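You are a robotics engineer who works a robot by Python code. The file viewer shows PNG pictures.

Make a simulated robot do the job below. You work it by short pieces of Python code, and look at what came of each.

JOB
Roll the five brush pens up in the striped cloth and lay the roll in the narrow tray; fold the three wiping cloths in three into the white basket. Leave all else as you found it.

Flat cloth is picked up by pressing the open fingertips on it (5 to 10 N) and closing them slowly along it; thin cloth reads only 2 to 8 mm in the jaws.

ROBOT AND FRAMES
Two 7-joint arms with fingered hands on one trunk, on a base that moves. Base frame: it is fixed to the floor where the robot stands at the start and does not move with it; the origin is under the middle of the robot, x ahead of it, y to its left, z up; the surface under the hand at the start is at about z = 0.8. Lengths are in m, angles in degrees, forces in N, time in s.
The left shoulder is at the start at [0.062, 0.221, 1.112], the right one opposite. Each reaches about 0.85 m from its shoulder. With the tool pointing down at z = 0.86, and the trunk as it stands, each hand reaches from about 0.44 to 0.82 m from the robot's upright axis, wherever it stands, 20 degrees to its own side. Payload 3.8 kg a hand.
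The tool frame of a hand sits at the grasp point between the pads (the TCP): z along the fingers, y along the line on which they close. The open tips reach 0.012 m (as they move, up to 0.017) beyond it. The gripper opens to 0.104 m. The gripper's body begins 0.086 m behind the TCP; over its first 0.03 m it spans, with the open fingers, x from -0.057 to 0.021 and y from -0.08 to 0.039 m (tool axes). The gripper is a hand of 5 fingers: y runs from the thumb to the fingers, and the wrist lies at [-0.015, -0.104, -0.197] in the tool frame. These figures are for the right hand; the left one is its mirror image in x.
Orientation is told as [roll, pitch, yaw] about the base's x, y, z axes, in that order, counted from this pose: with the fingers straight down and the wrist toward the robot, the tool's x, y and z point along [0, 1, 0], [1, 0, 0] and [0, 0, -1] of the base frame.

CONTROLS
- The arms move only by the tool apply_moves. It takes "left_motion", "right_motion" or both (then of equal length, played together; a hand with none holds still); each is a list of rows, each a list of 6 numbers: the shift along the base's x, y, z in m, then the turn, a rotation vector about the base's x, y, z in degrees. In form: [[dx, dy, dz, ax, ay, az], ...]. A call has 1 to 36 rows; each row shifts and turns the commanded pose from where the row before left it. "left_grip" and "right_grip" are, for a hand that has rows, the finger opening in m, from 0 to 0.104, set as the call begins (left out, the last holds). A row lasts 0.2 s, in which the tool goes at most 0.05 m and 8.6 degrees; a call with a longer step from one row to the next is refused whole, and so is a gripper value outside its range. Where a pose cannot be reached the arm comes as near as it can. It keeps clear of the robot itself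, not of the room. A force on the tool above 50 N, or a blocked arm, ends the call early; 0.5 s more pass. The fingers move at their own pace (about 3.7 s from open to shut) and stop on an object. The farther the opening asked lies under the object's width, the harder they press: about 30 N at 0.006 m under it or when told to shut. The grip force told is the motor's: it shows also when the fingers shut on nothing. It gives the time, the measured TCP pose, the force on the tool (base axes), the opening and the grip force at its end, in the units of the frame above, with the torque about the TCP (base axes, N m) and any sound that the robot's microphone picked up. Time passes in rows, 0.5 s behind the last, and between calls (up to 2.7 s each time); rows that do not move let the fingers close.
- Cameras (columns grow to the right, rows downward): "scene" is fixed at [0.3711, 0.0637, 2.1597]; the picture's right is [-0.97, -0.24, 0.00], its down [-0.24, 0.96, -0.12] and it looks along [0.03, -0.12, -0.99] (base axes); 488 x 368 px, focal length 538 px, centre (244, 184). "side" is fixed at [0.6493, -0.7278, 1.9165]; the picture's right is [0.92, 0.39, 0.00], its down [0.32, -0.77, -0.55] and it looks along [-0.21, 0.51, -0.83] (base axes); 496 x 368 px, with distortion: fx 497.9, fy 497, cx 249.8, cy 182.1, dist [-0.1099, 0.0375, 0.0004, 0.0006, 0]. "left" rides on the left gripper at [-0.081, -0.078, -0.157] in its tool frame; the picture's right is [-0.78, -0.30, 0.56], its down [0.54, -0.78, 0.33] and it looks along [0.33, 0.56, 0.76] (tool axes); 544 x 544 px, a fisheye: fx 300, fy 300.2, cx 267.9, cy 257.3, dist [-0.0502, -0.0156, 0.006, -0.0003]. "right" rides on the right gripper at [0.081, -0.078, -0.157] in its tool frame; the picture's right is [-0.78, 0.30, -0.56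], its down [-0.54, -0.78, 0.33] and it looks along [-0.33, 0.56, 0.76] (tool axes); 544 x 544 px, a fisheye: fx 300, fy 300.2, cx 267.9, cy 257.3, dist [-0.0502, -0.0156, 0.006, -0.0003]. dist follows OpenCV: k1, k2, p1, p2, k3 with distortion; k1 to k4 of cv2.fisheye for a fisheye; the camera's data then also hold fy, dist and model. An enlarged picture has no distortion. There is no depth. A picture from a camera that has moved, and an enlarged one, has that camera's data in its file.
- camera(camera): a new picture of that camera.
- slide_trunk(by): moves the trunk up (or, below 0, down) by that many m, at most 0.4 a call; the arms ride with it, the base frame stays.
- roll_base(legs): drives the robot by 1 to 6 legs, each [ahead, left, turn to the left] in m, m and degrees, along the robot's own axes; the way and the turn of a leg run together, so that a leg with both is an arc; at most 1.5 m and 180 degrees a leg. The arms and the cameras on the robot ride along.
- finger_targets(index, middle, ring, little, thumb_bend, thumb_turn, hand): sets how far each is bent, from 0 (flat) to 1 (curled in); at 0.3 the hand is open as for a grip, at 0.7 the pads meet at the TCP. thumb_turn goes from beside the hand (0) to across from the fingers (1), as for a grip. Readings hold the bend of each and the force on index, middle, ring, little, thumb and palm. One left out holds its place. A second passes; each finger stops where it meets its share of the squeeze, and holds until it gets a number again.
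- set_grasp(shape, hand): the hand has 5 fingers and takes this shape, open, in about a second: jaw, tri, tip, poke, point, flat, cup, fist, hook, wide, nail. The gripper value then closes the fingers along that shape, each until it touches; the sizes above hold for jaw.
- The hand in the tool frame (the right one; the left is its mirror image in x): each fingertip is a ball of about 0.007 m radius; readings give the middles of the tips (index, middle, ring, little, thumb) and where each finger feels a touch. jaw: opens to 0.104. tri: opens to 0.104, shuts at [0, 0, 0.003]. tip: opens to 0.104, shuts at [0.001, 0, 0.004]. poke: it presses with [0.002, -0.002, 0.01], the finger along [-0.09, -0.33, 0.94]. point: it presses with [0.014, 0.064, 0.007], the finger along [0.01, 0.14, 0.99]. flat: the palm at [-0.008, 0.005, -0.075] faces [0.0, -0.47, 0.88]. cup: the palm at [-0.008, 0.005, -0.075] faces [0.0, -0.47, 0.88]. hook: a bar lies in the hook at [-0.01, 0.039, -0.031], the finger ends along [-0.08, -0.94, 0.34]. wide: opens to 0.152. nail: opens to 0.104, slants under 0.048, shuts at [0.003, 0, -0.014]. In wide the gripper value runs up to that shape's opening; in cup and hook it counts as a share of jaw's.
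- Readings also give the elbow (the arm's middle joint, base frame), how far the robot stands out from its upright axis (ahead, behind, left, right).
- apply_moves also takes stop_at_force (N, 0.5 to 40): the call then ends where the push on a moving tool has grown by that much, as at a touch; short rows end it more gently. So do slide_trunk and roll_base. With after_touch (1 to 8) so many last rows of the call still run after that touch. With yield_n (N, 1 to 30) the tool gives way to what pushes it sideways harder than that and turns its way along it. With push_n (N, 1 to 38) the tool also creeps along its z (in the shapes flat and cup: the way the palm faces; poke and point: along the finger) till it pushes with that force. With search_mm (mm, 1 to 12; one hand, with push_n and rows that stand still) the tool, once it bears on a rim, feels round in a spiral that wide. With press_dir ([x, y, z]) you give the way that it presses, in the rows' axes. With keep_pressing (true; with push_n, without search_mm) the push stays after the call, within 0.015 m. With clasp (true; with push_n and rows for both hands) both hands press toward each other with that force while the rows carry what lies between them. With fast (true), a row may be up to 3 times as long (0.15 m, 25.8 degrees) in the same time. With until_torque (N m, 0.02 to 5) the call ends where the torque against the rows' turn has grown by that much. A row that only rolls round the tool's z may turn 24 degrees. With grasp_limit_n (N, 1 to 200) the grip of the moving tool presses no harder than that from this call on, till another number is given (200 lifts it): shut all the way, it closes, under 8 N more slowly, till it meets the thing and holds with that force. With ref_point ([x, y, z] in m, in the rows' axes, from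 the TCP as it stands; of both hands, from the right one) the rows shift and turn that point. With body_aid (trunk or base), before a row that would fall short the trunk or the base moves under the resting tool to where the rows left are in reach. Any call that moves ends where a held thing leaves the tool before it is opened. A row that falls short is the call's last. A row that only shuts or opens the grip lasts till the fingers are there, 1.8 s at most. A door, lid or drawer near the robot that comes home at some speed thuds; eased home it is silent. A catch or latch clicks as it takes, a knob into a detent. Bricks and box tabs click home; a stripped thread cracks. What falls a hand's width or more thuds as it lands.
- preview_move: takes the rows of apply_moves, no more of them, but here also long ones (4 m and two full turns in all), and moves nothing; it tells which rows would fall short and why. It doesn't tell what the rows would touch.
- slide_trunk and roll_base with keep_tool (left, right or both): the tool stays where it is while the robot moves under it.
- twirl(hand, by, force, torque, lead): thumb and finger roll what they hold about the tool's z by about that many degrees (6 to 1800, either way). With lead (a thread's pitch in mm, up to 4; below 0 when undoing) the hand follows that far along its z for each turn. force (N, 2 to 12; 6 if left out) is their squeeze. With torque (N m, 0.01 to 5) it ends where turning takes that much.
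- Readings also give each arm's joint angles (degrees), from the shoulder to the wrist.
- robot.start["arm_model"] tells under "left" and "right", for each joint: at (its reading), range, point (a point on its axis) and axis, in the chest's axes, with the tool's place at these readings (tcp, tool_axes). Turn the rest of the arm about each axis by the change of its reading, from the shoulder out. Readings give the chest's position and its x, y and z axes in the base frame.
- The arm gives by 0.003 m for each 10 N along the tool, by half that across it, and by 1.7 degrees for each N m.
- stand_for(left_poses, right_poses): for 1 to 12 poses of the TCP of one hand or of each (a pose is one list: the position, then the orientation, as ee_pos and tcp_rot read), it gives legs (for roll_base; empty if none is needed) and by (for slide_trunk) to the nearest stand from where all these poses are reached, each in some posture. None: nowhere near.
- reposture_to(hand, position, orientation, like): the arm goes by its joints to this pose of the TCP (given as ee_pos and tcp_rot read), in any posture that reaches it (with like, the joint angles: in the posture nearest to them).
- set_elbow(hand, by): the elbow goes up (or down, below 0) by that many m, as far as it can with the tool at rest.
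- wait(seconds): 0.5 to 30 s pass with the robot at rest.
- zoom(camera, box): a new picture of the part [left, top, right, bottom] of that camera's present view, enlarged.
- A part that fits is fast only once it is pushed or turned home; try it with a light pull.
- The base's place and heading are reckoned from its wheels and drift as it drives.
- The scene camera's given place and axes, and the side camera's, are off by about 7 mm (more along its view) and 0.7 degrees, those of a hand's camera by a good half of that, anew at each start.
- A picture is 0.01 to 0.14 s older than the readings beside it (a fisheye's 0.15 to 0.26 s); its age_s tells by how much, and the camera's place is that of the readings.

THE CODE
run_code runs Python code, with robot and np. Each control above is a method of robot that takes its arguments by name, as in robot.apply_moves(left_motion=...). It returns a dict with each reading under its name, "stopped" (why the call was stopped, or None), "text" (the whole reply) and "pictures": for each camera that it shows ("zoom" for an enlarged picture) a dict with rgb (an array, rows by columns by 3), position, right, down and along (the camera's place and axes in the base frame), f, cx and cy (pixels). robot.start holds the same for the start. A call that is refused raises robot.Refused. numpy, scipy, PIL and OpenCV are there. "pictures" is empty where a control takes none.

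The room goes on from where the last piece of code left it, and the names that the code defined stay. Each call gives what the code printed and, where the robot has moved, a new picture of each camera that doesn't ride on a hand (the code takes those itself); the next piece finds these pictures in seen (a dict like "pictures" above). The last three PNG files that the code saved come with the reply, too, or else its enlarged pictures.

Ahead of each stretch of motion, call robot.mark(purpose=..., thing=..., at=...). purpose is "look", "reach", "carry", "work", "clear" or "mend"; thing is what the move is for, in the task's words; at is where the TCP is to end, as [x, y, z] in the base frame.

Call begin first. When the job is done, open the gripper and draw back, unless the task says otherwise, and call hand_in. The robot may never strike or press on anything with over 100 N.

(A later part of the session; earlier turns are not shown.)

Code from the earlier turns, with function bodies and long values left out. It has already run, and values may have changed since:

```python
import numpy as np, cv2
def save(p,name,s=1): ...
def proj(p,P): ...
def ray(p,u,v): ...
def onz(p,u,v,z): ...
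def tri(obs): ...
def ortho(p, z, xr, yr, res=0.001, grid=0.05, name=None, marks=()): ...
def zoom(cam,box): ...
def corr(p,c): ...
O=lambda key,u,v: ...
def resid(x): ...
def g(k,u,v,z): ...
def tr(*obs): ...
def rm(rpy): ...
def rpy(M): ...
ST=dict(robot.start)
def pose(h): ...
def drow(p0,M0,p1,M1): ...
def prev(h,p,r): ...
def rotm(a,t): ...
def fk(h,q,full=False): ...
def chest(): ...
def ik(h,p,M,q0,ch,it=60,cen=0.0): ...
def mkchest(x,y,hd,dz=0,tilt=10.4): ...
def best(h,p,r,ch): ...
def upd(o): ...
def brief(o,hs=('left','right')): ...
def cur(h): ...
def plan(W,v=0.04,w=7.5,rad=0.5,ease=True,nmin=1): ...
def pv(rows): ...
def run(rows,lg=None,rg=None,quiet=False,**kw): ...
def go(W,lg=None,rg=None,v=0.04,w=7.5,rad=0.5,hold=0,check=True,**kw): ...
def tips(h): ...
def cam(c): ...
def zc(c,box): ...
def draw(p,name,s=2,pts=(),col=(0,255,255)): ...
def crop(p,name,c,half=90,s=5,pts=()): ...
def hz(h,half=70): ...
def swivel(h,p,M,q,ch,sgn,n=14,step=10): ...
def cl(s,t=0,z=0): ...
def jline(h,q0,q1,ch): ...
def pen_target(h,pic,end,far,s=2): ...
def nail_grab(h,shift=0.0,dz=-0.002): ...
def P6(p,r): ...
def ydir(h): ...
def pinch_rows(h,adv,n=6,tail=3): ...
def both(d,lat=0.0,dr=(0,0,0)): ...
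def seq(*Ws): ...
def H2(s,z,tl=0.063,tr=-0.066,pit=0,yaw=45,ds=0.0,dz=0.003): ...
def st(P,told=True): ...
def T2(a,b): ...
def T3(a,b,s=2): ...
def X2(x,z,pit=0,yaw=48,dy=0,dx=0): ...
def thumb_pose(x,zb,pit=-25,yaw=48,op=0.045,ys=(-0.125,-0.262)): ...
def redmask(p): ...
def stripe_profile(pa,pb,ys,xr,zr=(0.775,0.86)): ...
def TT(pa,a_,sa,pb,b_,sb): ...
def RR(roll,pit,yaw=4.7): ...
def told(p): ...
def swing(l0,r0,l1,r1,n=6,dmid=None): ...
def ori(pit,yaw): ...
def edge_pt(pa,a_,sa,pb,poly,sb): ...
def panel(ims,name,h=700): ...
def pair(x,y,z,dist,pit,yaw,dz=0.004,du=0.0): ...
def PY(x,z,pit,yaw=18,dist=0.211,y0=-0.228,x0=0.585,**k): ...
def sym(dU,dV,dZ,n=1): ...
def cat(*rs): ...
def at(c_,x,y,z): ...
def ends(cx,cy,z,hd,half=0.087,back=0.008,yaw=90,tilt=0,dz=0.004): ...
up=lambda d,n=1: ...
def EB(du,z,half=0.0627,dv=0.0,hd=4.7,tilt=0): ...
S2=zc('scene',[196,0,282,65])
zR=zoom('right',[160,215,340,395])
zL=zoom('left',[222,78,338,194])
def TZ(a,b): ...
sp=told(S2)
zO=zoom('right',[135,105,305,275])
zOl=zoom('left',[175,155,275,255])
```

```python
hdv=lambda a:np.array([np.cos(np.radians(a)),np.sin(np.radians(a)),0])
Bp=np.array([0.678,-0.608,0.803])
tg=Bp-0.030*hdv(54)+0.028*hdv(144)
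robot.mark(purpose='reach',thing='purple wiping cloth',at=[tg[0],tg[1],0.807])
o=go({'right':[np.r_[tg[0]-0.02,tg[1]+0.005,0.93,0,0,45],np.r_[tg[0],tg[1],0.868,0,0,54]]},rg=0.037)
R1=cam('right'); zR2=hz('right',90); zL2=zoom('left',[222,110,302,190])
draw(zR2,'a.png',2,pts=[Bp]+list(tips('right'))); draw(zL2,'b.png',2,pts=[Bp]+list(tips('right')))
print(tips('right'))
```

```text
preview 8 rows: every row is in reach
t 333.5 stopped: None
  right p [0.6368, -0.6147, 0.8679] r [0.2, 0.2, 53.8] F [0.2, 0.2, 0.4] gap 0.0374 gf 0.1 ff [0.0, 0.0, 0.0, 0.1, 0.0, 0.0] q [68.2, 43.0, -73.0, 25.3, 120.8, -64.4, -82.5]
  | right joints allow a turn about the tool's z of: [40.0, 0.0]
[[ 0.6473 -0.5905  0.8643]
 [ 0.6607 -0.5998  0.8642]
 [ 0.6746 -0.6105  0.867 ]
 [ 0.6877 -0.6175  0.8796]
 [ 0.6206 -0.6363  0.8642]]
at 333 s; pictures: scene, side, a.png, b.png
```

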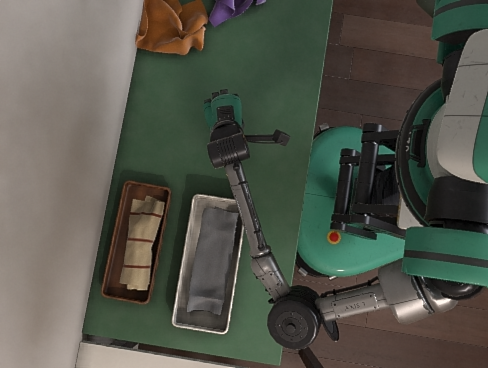

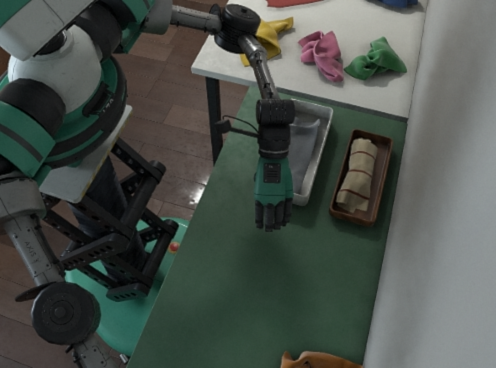

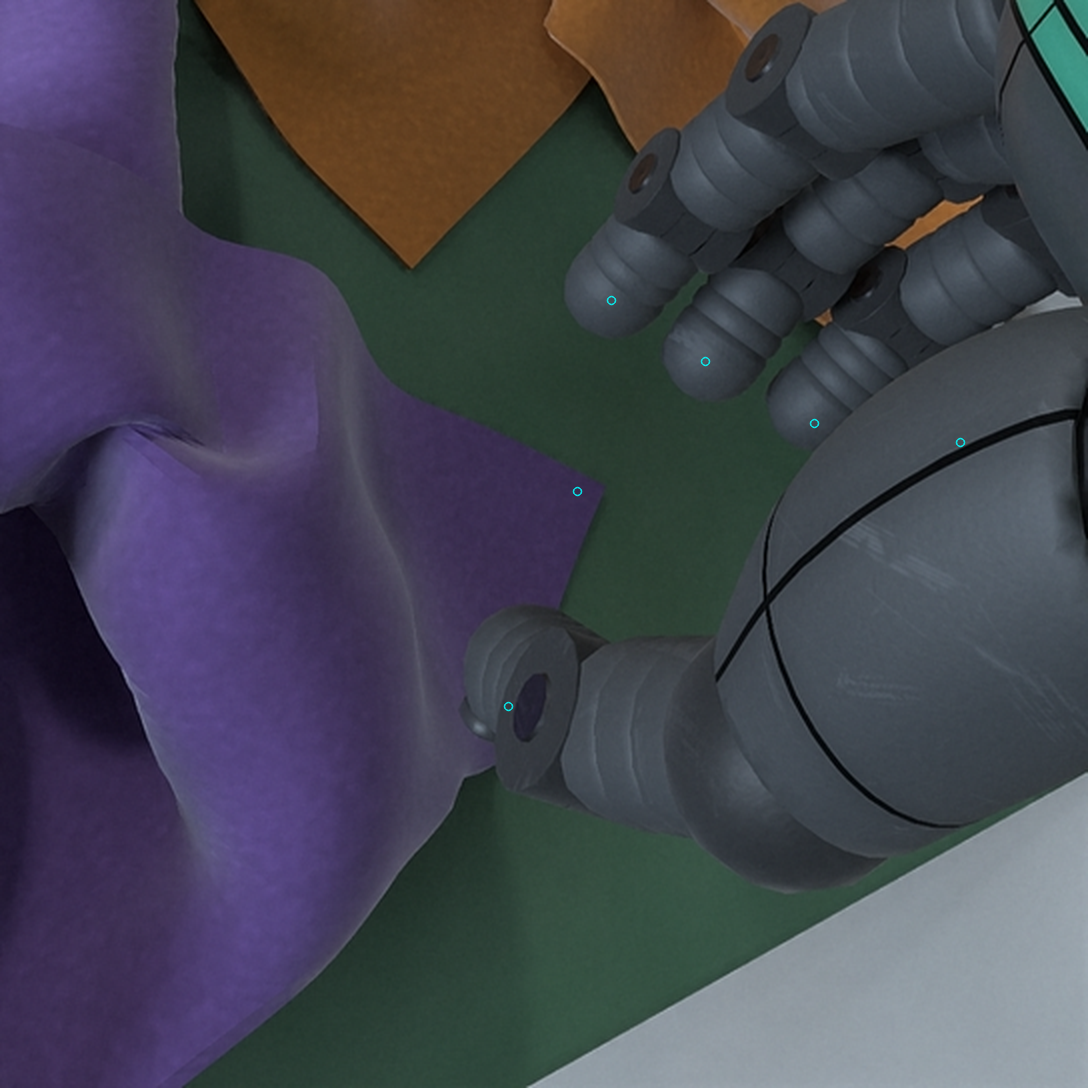

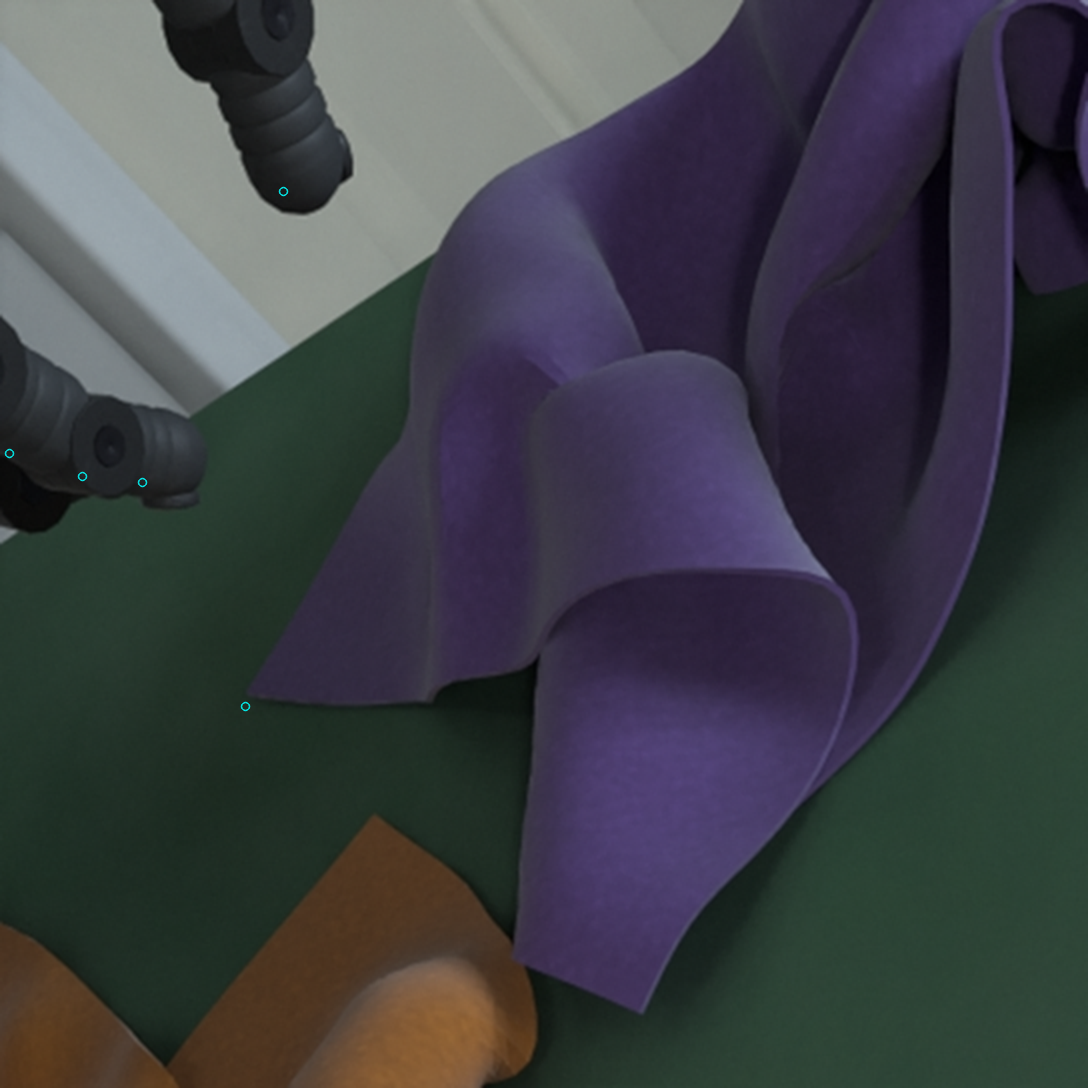

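```python
Q=[onz(zR2,u/2,v/2,0.802) for u,v in [(604,485),(400,388),(562,608),(465,778)]]
for q in Q: print(q.round(4))
e1=Q[1]-Q[0]; e2=Q[2]-Q[0]; print(np.degrees(np.arctan2(e1[1],e1[0])),np.degrees(np.arctan2(e2[1],e2[0])))
e1/=np.linalg.norm(e1); n1=np.array([-e1[1],e1[0],0])
T=tips('right').copy(); T[:,2]=0.802
for t in T: print(((t-Q[0])@e1).round(4),((t-Q[0])@n1).round(4))
draw(zR2,'a.png',2,pts=T)
```

```text
[ 0.6845 -0.6076  0.802 ]
[ 0.6491 -0.5869  0.802 ]
[ 0.671  -0.6261  0.802 ]
[ 0.6476 -0.6474  0.802 ]
149.72374830641027 -126.16836798026814
0.0407 0.0039
0.0245 0.0053
0.0071 0.0075
-0.0078 0.0069
0.0407 0.057
at 333 s; pictures: a.png
```

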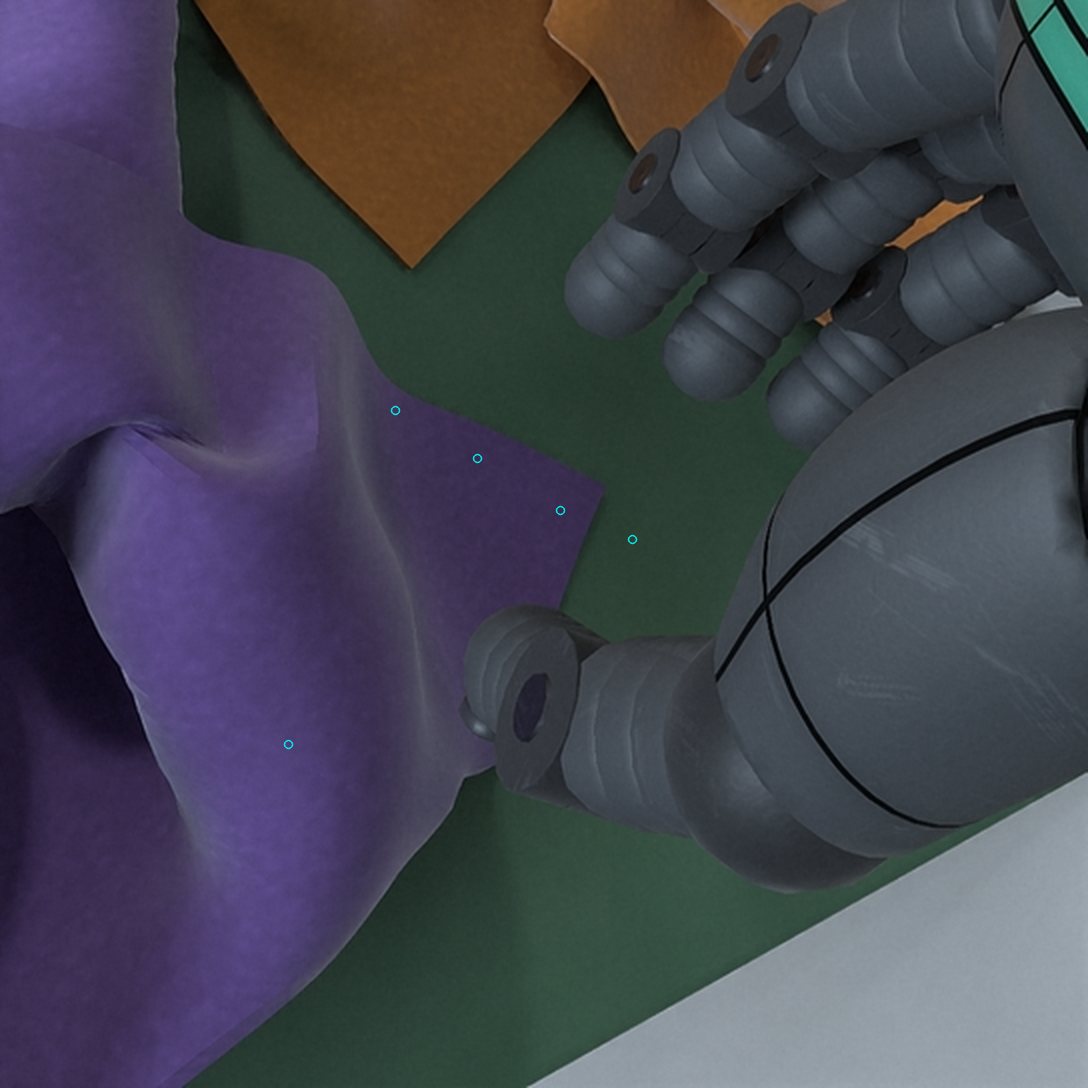

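```python
r0=cur('right'); tg=r0[:3]-0.012*e1-0.002*n1
o=go({'right':[np.r_[tg[0],tg[1],0.84,0,0,54],np.r_[tg[0],tg[1],0.812,0,0,54]]},v=0.025)
o=run({'right':[[0]*6]*3},push_n=7)
zR3=hz('right',70); zL3=zoom('left',[222,110,302,190])
panel([zR3['rgb'],zL3['rgb']],'a.png',900)
```

```text
preview 4 rows: right hand would fall short: row 2, 3 (row 2: the arm is stretched; short by 0.021 m and 0.0 degrees; the last pose is in reach with the trunk moved by -0.15 m; with body_aid the robot looks for a place from which the rows are in reach)
Traceback (most recent call last):
  File "code152", line 2, in <module>
    o=go({'right':[np.r_[tg[0],tg[1],0.84,0,0,54],np.r_[tg[0],tg[1],0.812,0,0,54]]},v=0.025)
  File "code10", line 52, in go
    if check and not pv(rows): raise RuntimeError('out of reach')
                               ^^^^^^^^^^^^^^^^^^^^^^^^^^^^^^^^^^
RuntimeError: out of reach
at 333 s; pictures: scene, side
```

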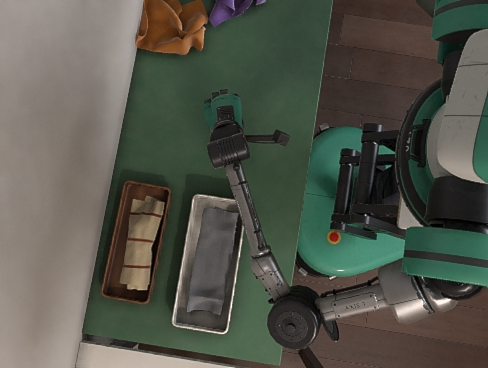

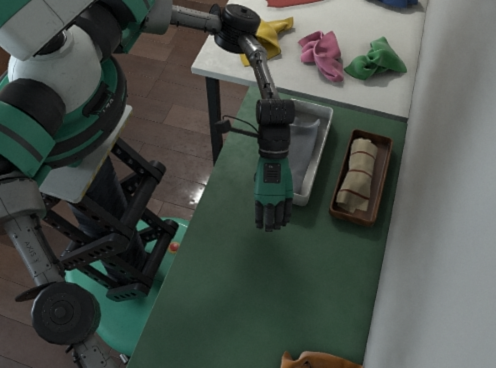

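```python
print({k:ST[k] for k in ST if 'trunk' in k or 'chest' in k or 'robot' in k or 'stands' in k})
def sf(Ws,dz=0,dx=0):
    kw={}
    for h in ('left','right'):
        P=[[float(x) for x in (np.array(w[h])+[dx,0,dz,0,0,0])] for w in Ws if h in w]
        if P: kw[h+'_poses']=P
    o=robot.stand_for(**kw); return o.get('legs'),o.get('by')
keyp=[PY(0.585,1.06,-15),PY(0.415,0.872,-5),PY(0.45,0.858,10),PY(0.469,0.822,22),PY(0.41,0.81,0,dist=0.17),PY(0.565,0.826,30,dist=0.17),ends(0.54,-0.228,0.811,4.7),EB(-0.006,0.82,half=0.088)]
for dz in (0,0.05,0.1,0.15):
    print(dz,sf(keyp,dz),sf([{'right':np.r_[tg[0],tg[1],0.803,0,0,54]}],dz))
```

```text
{'trunk travel left (down, up)': [-0.322, 0.134], 'robot x, y, heading': [0.0208, -0.2229, 4.8], 'stands out': [0.65, 0.33, 0.42, 0.59], 'chest position': [0.0044, -0.2231, 1.2512], 'chest axes': [[0.9953, 0.0832, -0.049], [-0.0833, 0.9965, -0.0001], [0.0489, 0.0042, 0.9988]]}
0 ([[0.075, 0.0, 0.0]], 0.0) ([[0.075, -0.075, 0.0]], -0.1)
0.05 ([[0.075, 0.15, 0.0]], 0.0) ([[0.075, -0.075, 0.0]], -0.1)
0.1 ([[0.075, 0.0, 0.0]], 0.1) ([[0.075, -0.075, 0.0]], -0.1)
0.15 ([[0.0, -0.075, 0.0]], -0.2) ([[0.075, -0.075, 0.0]], -0.1)
at 333 s; pictures: scene, side
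```

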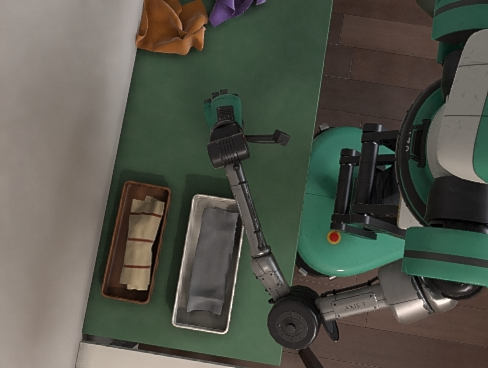

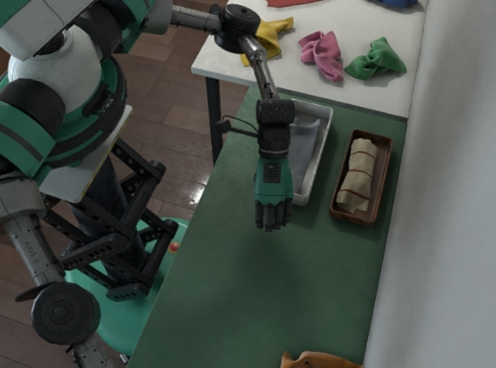

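```python
def pvl(Ws,dz=0,dx=0):
    rows={}
    for h in ('left','right'):
        if not any(h in w for w in Ws): continue
        p=cur(h); rr=[]
        for w in Ws:
            q=np.array(w[h],float)+[dx,0,dz,0,0,0] if h in w else p
            rr.append([float(x) for x in drow(p[:3],rm(p[3:]),q[:3],rm(q[3:]))]); p=q
        rows[h+'_motion']=rr
    return robot.preview_move(**rows)['text']
for dz,dx in ((0,0),(0.07,-0.02),(0.1,-0.03)):
    print(dz,pvl(keyp,dz,dx)); print(pvl([{'right':np.r_[tg[0],tg[1],0.803,0,0,54]}],dz,0))
print(robot.start['text'][:1500] if 'text' in robot.start else list(robot.start))
```

```text
0 every row is in reach
left fingertips at the last pose, as now bent (base frame): [[0.436, 0.157, 0.82], [0.452, 0.158, 0.82], [0.469, 0.158, 0.824], [0.484, 0.158, 0.836], [0.436, 0.224, 0.821]]
right fingertips at the last pose, as now bent (base frame): [[0.446, 0.04, 0.816], [0.462, 0.041, 0.817], [0.479, 0.043, 0.821], [0.494, 0.046, 0.833], [0.456, -0.013, 0.817]]
right hand would fall short: row 1 (row 1: the arm is stretched; short by 0.053 m and 0.0 degrees; the last pose is in reach with the trunk moved by -0.15 m; with body_aid the robot looks for a place from which the rows are in reach)
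right fingertips at the last pose, as now bent (base frame): [[0.659, -0.595, 0.799], [0.673, -0.605, 0.8], [0.687, -0.615, 0.804], [0.7, -0.622, 0.816], [0.633, -0.641, 0.8]]
0.07 every row is in reach
left fingertips at the last pose, as now bent (base frame): [[0.416, 0.157, 0.89], [0.432, 0.158, 0.89], [0.449, 0.158, 0.894], [0.464, 0.158, 0.906], [0.416, 0.224, 0.891]]
right fingertips at the last pose, as now bent (base frame): [[0.426, 0.04, 0.886], [0.442, 0.041, 0.887], [0.459, 0.043, 0.891], [0.474, 0.046, 0.903], [0.436, -0.013, 0.887]]
right hand would fall short: row 1 (row 1: the arm is stretched; short by 0.005 m and 0.0 degrees; the last pose is in reach with the trunk moved by -0.15 m; with body_aid the robot looks for a place from which the rows are in reach)
right fingertips at the last pose, as now bent (base frame): [[0.659, -0.595, 0.869], [0.673, -0.605, 0.87], [0.687, -0.615, 0.874], [0.7, -0.622, 0.886], [0.633, -0.641, 0.87]]
0.1 right hand would fall short: row 2 (row 2: joint 4 at its end (1 is at the shoulder); short by 0.02 m and 1.0 degrees; the last pose is in reach with the trunk moved by 0.05 m; with body_aid the robot looks for a place from which the rows are in reach)
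left fingertips at the last pose, as now bent (base frame): [[0.406, 0.157, 0.92], [0.422, 0.158, 0.92], [0.439, 0.158, 0.924], [0.454, 0.158, 0.936], [0.406, 0.224, 0.921]]
right fingertips at the last pose, as now bent (base frame): [[0.416, 0.04, 0.916], [0.432, 0.041, 0.917], [0.449, 0.043, 0.921], [0.464, 0.046, 0.933], [0.426, -0.013, 0.917]]
every row is in reach
right fingertips at the last pose, as now bent (base frame): [[0.659, -0.595, 0.899], [0.673, -0.605, 0.9], [0.687, -0.615, 0.904], [0.7, -0.622, 0.916], [0.633, -0.641, 0.9]]
clock: 0.0
left_ee_pos: [0.5394, 0.0811, 0.9453]
left_tcp_rot: [0.0, 0.3, -0.3]
left_ft_force: [0.0, 0.0, 0.0]
left_wrist_torque: [0.0, 0.0, 0.0]
left_finger_gap: 0.1037
left_finger_force: 0.1
left_shape: jaw
left_bend: [0.3, 0.3, 0.3, 0.3, 0.3, 0.97]
left_finger forces: [0.0, 0.0, 0.0, 0.0, 0.0, 0.1]
left_fingertips: [[-0.0069, 0.0573, 0.0031], [0.0115, 0.0583, 0.0044], [0.0286, 0.0591, 0.0005], [0.0432, 0.0568, -0.0194], [-0.0008, -0.0598, 0.0015]]
left_joint angles: [74.1, 34.4, -55.7, 112.4, 41.7, -97.4, 58.3]
left_elbow: [0.2981, 0.3661, 1.0141]
right_ee_pos: [0.3879, -0.3334, 0.9246]
right_tcp_rot: [-0.5, -0.1, 0.2]
right_ft_force: [0.0, 0.0, 0.0]
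right_wrist_torque: [0.0, 0.0, 0.0]
right_finger_gap: 0.1037
right_finger_force: 0.0
right_shape: jaw
right_bend: [0.3, 0.3, 0.3, 0.3, 0.3, 0.97]
right_finger forces: [0.0, 0.0, 0.1, 0.0, 0.0, 0.1]
right_fingertips: [[0.0066, 0.0583, 0.0033], [-0.0113, 0.0587, 0.0037], [-0.0287, 0.0581, -0.0001], [-0.043, 0.057, -0.0183], [0.0005, -0.0592, 0.0026]]
right_joint angles: [25.1, 139.2, -30.1, 143.1, 75.0, -20.3, 59.3]
right_elbow: [0.033, -0.4231, 1.323]
trunk travel left (down, up): [-0.193, 0.263]
robot x, y, heading: [-0.0017, 0.0027, -0.0]
stands out: [0.62, 0.32, 0.44, 0.5]
chest position: [0.023, -0.0001, 1.1186]
chest axes: [[0.9834, 0.0, -0.1813], [0.0, 1.0, 0.0], [0.1813, 0.0, 0.9834]]
at 333 s; pictures: scene, side
```

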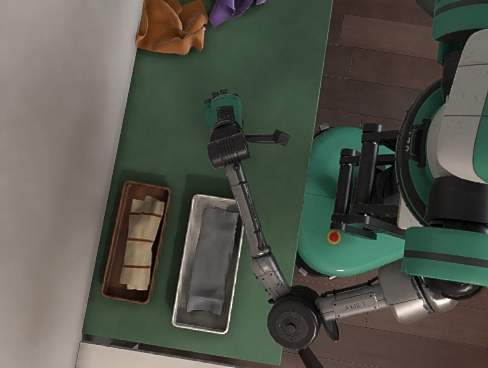

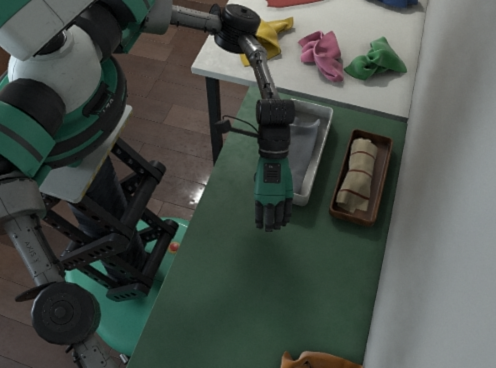

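```python
robot.mark(purpose='reach',thing='purple wiping cloth',at=[tg[0],tg[1],0.807])
o=upd(robot.slide_trunk(by=-0.078,keep_tool='both')); brief(o)
o=go({'right':[np.r_[tg[0],tg[1],0.84,0,0,54],np.r_[tg[0],tg[1],0.812,0,0,54]]},v=0.025)
o=run({'right':[[0]*6]*3},push_n=7)
zR3=hz('right',70); zL3=zoom('left',[222,110,302,190])
panel([zR3['rgb'],zL3['rgb']],'a.png',900)
```

```text
t 335.4 stopped: None
  left p [0.4698, -0.2202, 1.0007] r [0.2, 0.1, -70.0] F [0.5, -0.1, -0.9] gap 0.0519 gf 0.1 ff [0.1, 0.1, 0.1, 0.1, 0.0, 0.0] q [76.5, 30.5, -62.3, 106.1, 80.6, -73.9, -5.8]
  right p [0.6369, -0.6156, 0.8686] r [-0.3, 0.2, 53.8] F [0.0, 0.3, 0.3] gap 0.0374 gf 0.1 ff [0.0, 0.1, 0.0, 0.0, 0.1, 0.0] q [76.5, 60.0, -75.0, 53.3, 117.3, -63.6, -67.0]
preview 4 rows: every row is in reach
t 336.6 stopped: None
  right p [0.6484, -0.6188, 0.8114] r [0.2, -0.3, 54.2] F [-0.1, 0.5, 1.3] gap 0.0374 gf 0.0 ff [0.0, 0.0, 0.0, 0.0, 0.0, 0.1] q [72.0, 50.2, -72.4, 36.7, 119.5, -64.0, -77.5]
  | right joints allow a turn about the tool's z of: [40.0, 0.0]
t 337.8 stopped: None
  right p [0.6486, -0.6184, 0.8099] r [0.0, -0.2, 54.2] F [0.7, 0.7, 5.3] gap 0.0359 gf 9.6 ff [0.0, 0.1, 0.1, 0.0, 0.0, 0.0] q [71.8, 50.0, -72.2, 36.5, 119.4, -63.8, -77.7]
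  | right joints allow a turn about the tool's z of: [40.0, 0.0]
at 338 s; pictures: scene, side, a.png
```

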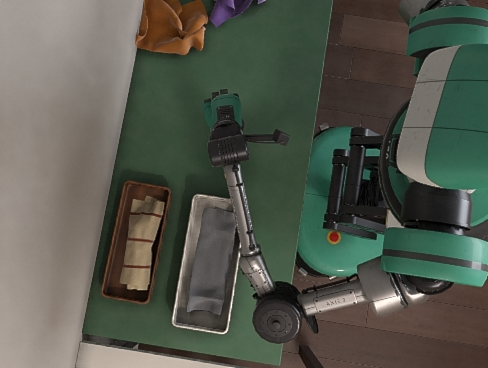

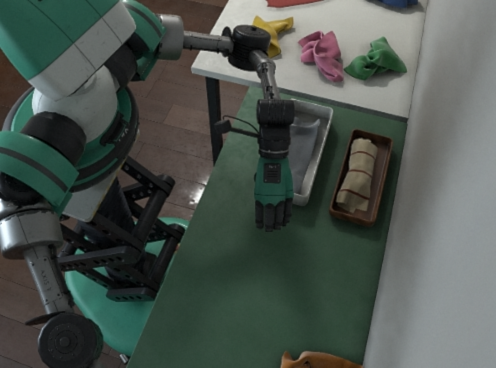

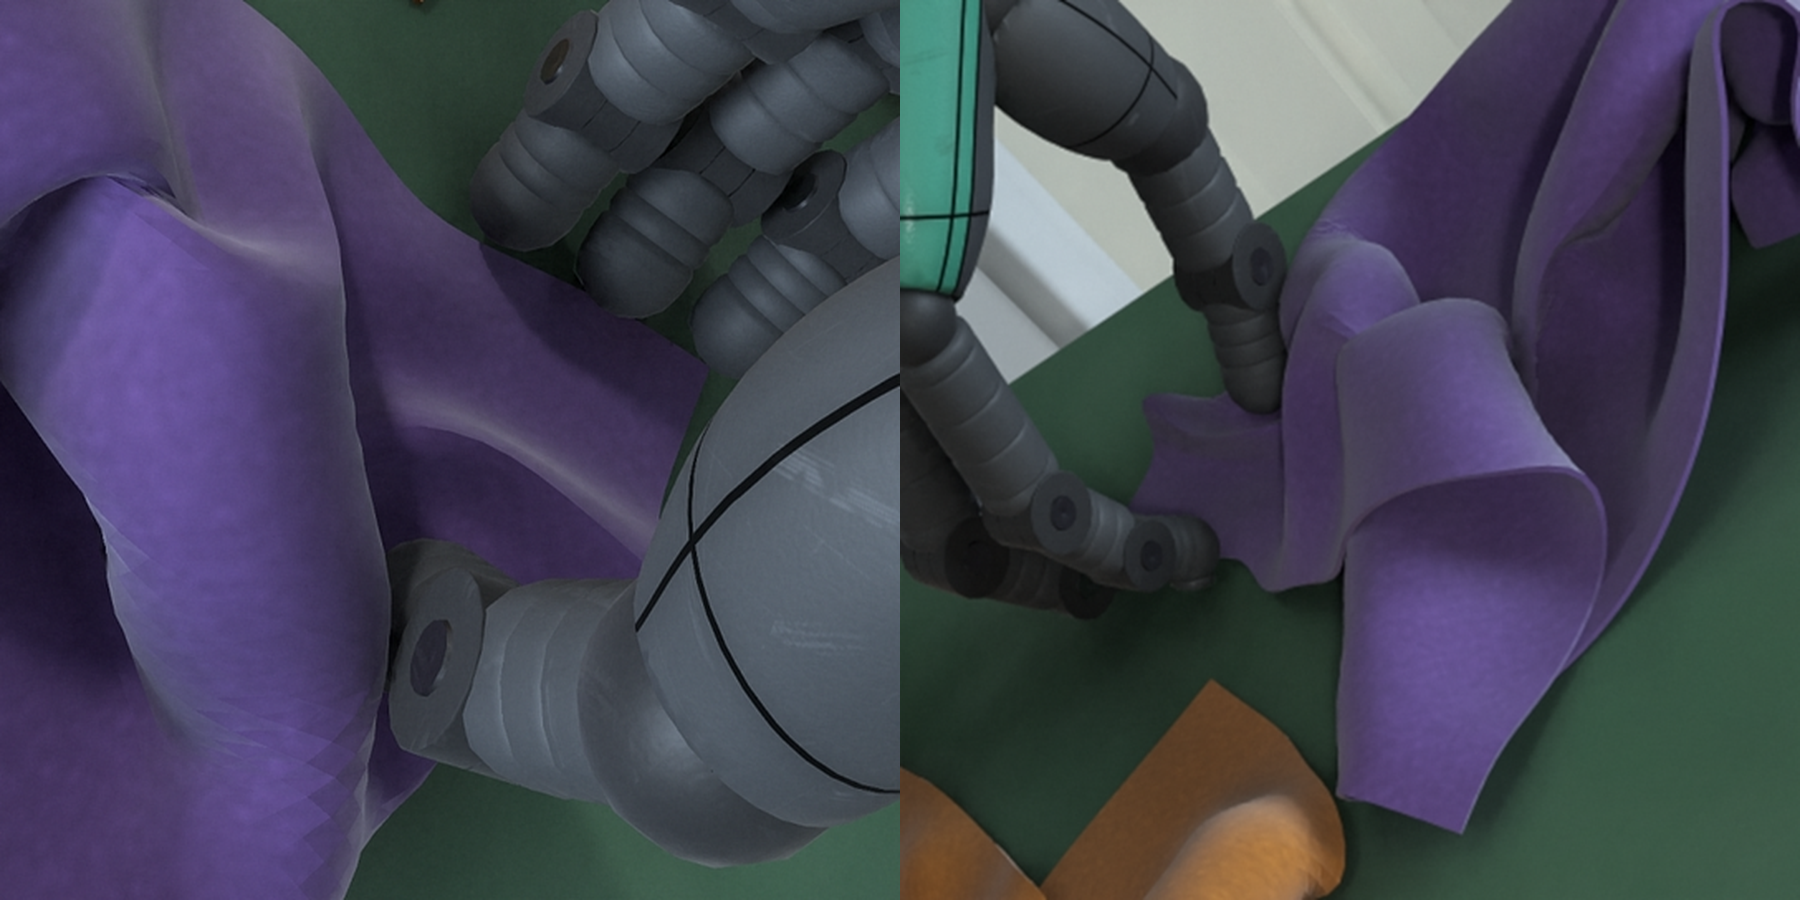

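```python
ax=hdv(144); yd=ydir('right')
rows=[list(-yd*0.0015)+list(ax*2.0)]*2+[list(-yd*0.0012)+[0,0,0]]*4+[[0]*6]*3
o=run({'right':rows},rg=0.0,push_n=7,grasp_limit_n=15)
zR3=hz('right',70); zL3=zoom('left',[222,110,302,190])
panel([zR3['rgb'],zL3['rgb']],'a.png',900)
```

```text
t 340.6 stopped: None
  right p [0.6454, -0.6235, 0.8099] r [0.1, 3.5, 54.1] F [2.2, 1.6, 7.5] gap 0.007 gf 15.1 ff [12.0, 0.0, 0.0, 0.0, 0.0, 0.1] q [73.3, 49.6, -74.0, 36.5, 116.0, -64.6, -75.0]
  | right joints allow a turn about the tool's z of: [160.0, 0.0]
at 341 s; pictures: scene, side, a.png
```

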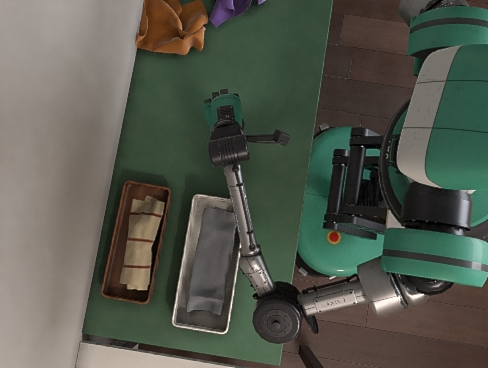

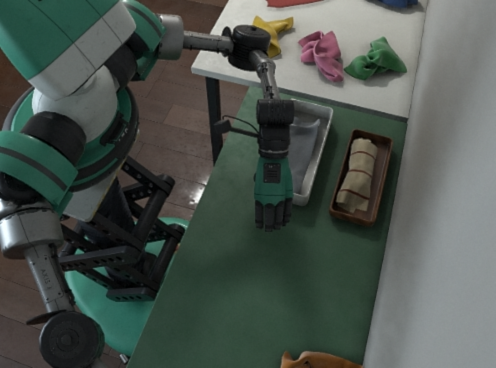

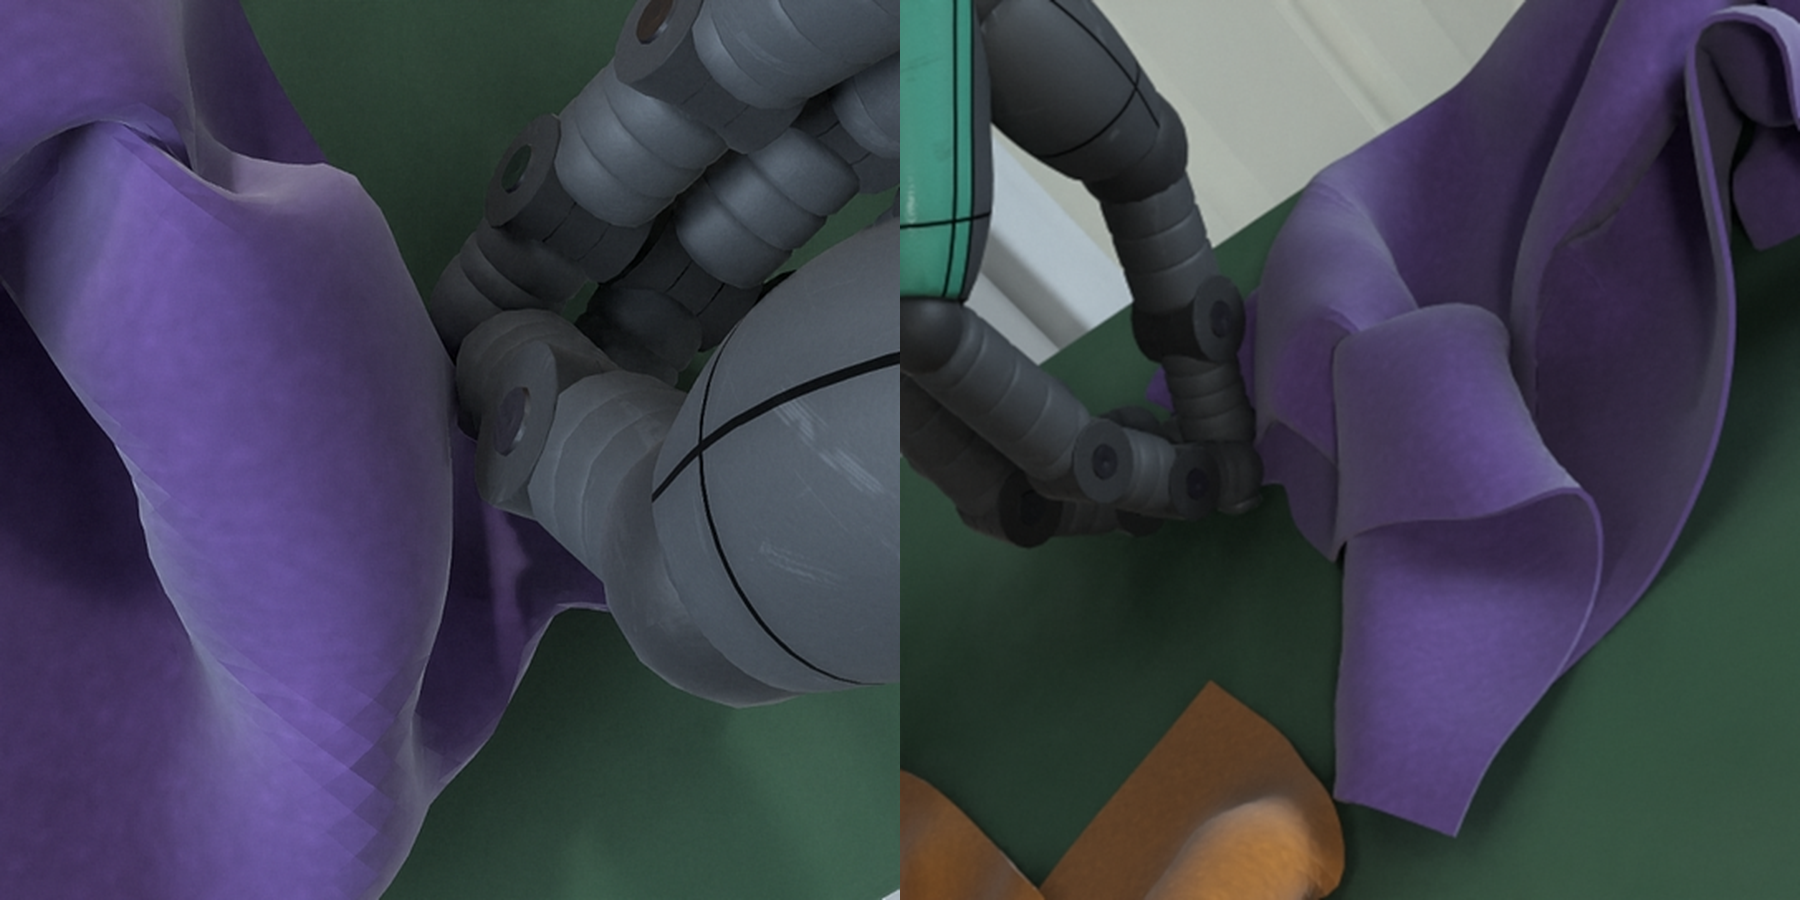

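```python
zR4=hz('right',35); zL4=zoom('left',[240,135,270,165])
panel([zR4['rgb'],zL4['rgb']],'a.png',900)
print(tips('right')); print([ (k,ST[k]) for k in ST if k.startswith('right') and ('touch' in k or 'bend' in k)])
```

```text
[[ 0.646  -0.6133  0.8066]
 [ 0.6577 -0.6263  0.8076]
 [ 0.6706 -0.6349  0.8099]
 [ 0.6848 -0.6412  0.8212]
 [ 0.6447 -0.6219  0.8112]]
[('right_bend', [0.7, 0.71, 0.7, 0.7, 0.73, 1.0]), ('right_touch', [[0.0068, 0.0069, 0.0065], None, None, None, None])]
at 341 s; pictures: a.png
```

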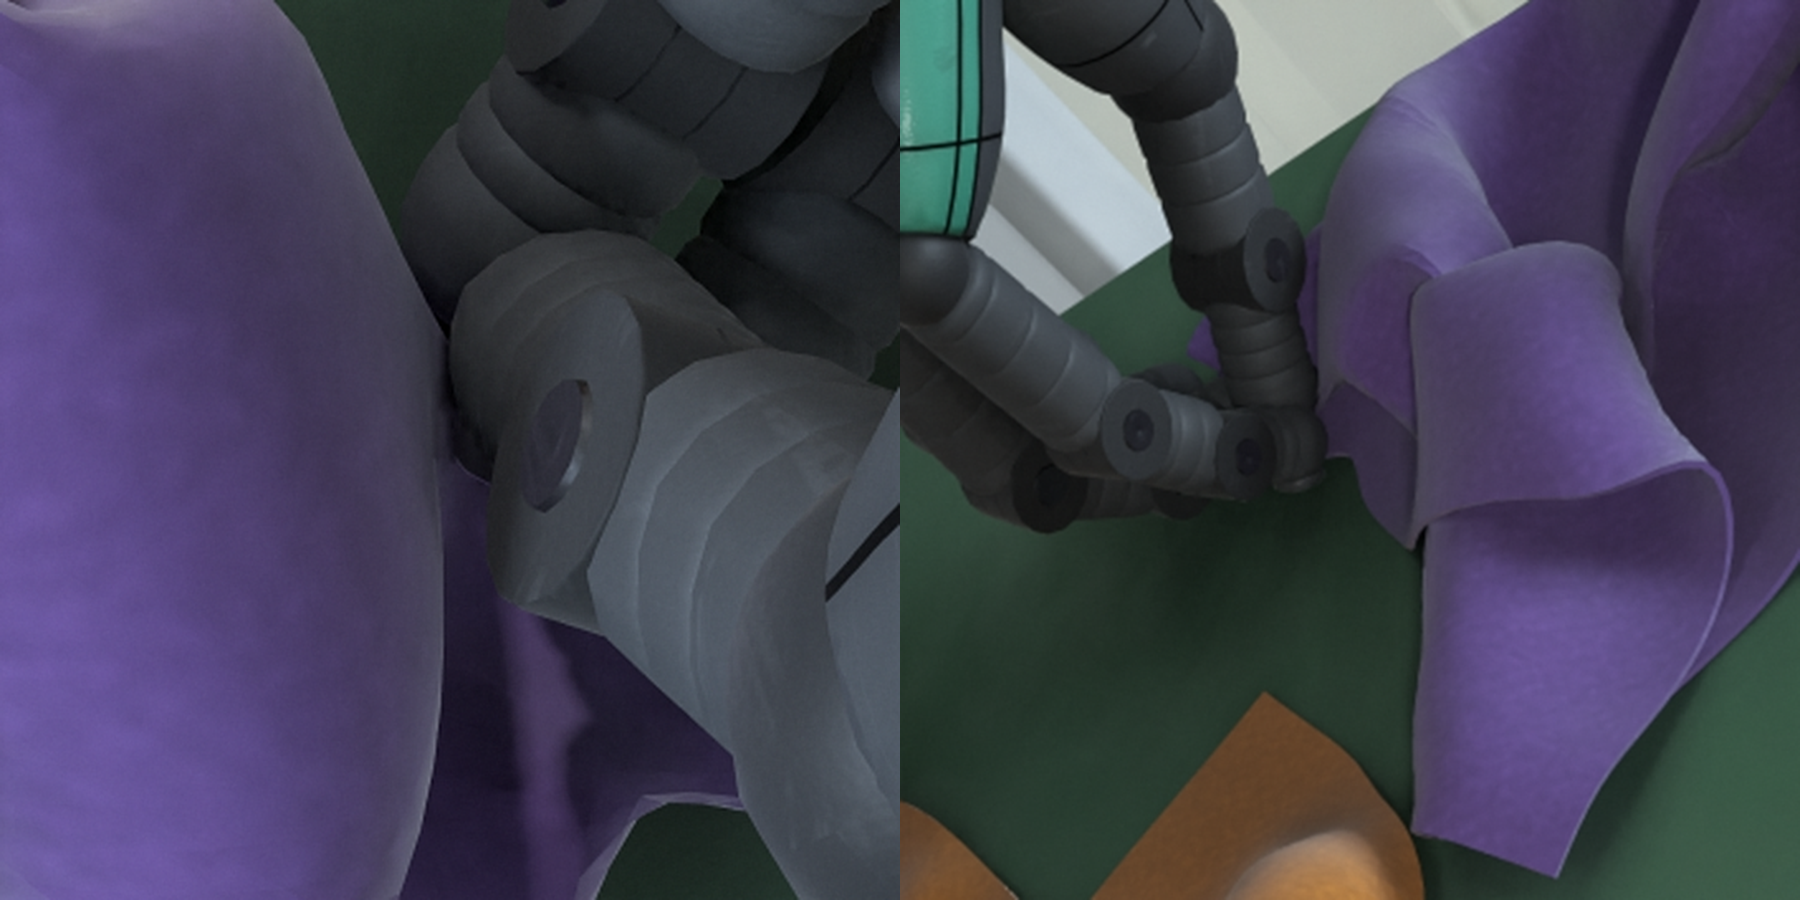

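```python
robot.mark(purpose='mend',thing='purple wiping cloth',at=[0.645,-0.625,0.85])
r0=cur('right')
o=go({'right':[np.r_[r0[0],r0[1],0.835,0,1,54],np.r_[r0[0],r0[1]-0.004,0.855,0,0,54]]},rg=0.04,v=0.02)
zR2=hz('right',90); zL2=zoom('left',[222,110,302,190])
T=tips('right').copy(); T[:,2]=0.802
draw(zR2,'a.png',2,pts=T); draw(zL2,'b.png',2,pts=T)
```

```text
preview 4 rows: every row is in reach
t 341.9 stopped: None
  right p [0.6436, -0.6292, 0.8507] r [0.1, 0.7, 54.1] F [0.2, 0.2, 0.0] gap 0.0402 gf 0.2 ff [0.0, 0.0, 0.0, 0.0, 0.0, 0.0] q [74.7, 54.9, -71.5, 43.3, 116.1, -66.7, -72.3]
  | right joints allow a turn about the tool's z of: [170.0, -10.0]
at 342 s; pictures: scene, side, a.png, b.png
```

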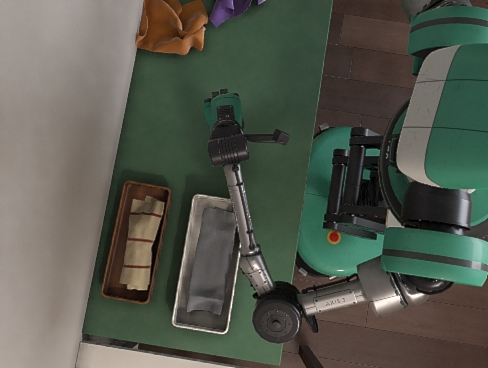

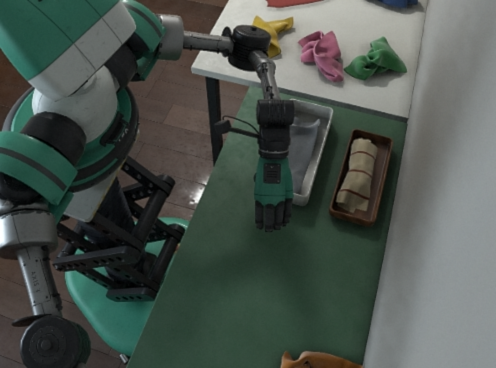

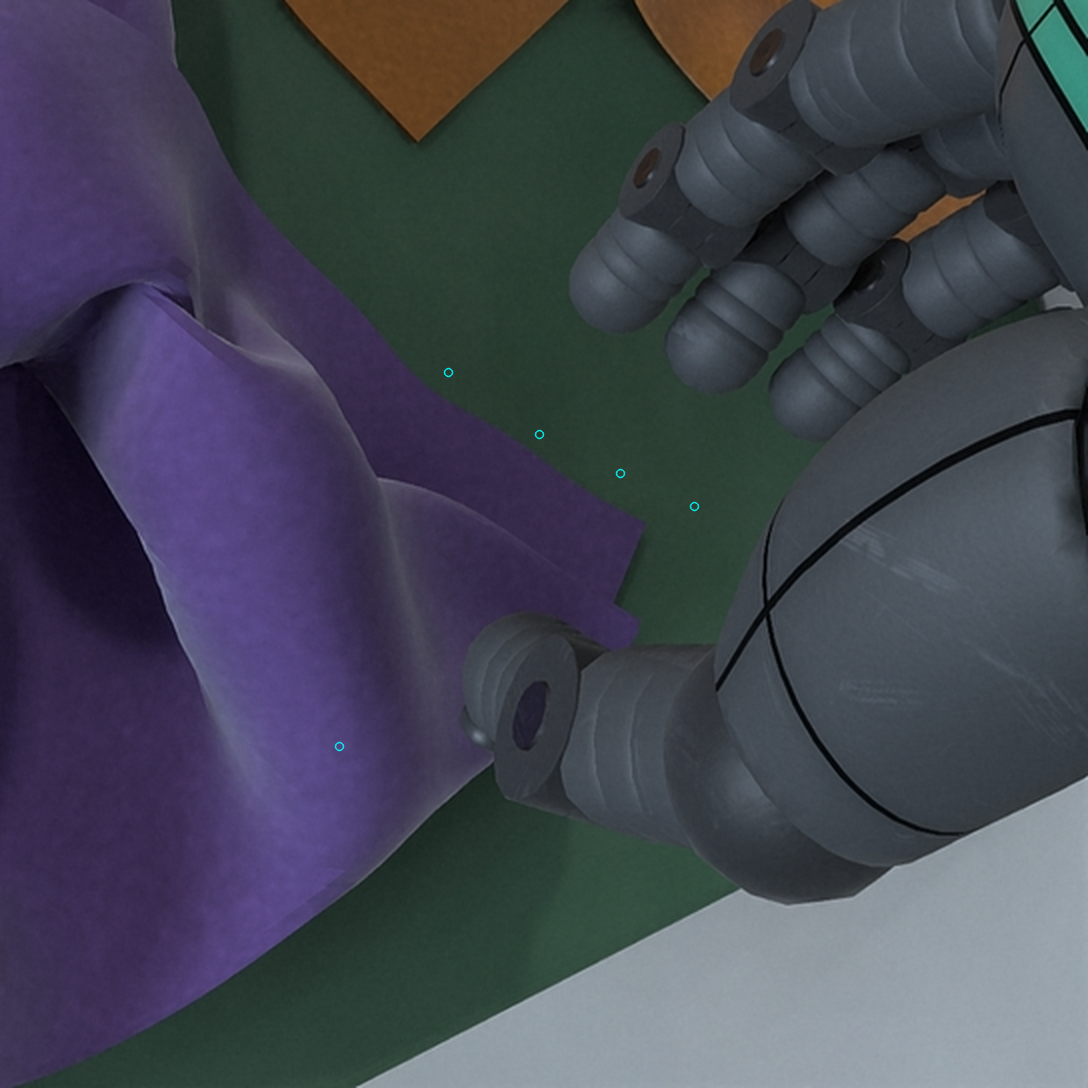

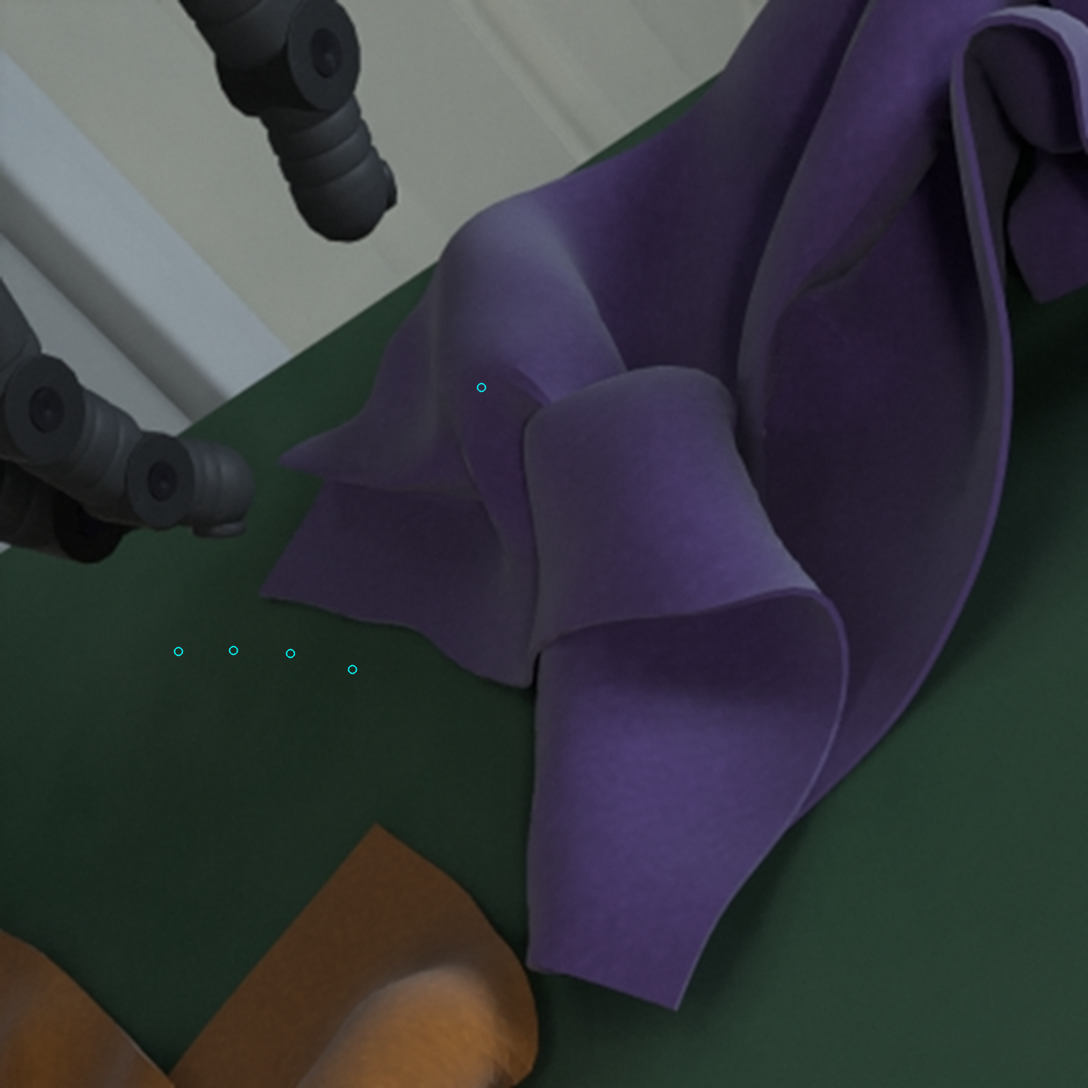

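```python
c0,e=TT(zR2,(644,522),2,zL2,(262,596),2); print(c0,e)
c1,e=TT(zR2,(636,620),2,zL2,(281,461),2); print(c1,e)
c2,e=TT(zR2,(380,478),2,zL2,(482,498),2); print(c2,e)
Q=[onz(zR2,u/2,v/2,0.802) for u,v in [(644,522),(440,395),(616,600)]]
print(Q)
e1=Q[1]-Q[0]; print(np.degrees(np.arctan2(e1[1],e1[0]))); e1/=np.linalg.norm(e1); n1=np.array([-e1[1],e1[0],0])
for c_ in (c1,c2): print((c_-c0)@e1,(c_-c0)@n1,(c_-c0)[2])
for t in tips('right'): print(((t-Q[0])@e1).round(4),((t-Q[0])@n1).round(4),t[2])
```

```text
[ 0.6785 -0.6314  0.8043] 0.0037
[ 0.6649 -0.6455  0.8161] 0.0036
[ 0.629  -0.6201  0.8095] 0.0064
[array([ 0.6848, -0.6308,  0.802 ]), array([ 0.6524, -0.6068,  0.802 ]), array([ 0.6764, -0.6417,  0.802 ])]
143.4435547277561
0.0025387312100889525 0.019414640052699605 0.01176520546208859
0.04645938592619049 0.02033944901142506 0.00518259021928158
0.0406 -0.004 0.8467775702574141
0.0226 -0.0034 0.8463561352732124
0.0071 -0.005 0.8506114789222603
-0.0078 -0.0072 0.8633612884064115
0.0333 0.0519 0.8472489975272314
at 342 s; pictures: none, as the robot has not moved
```

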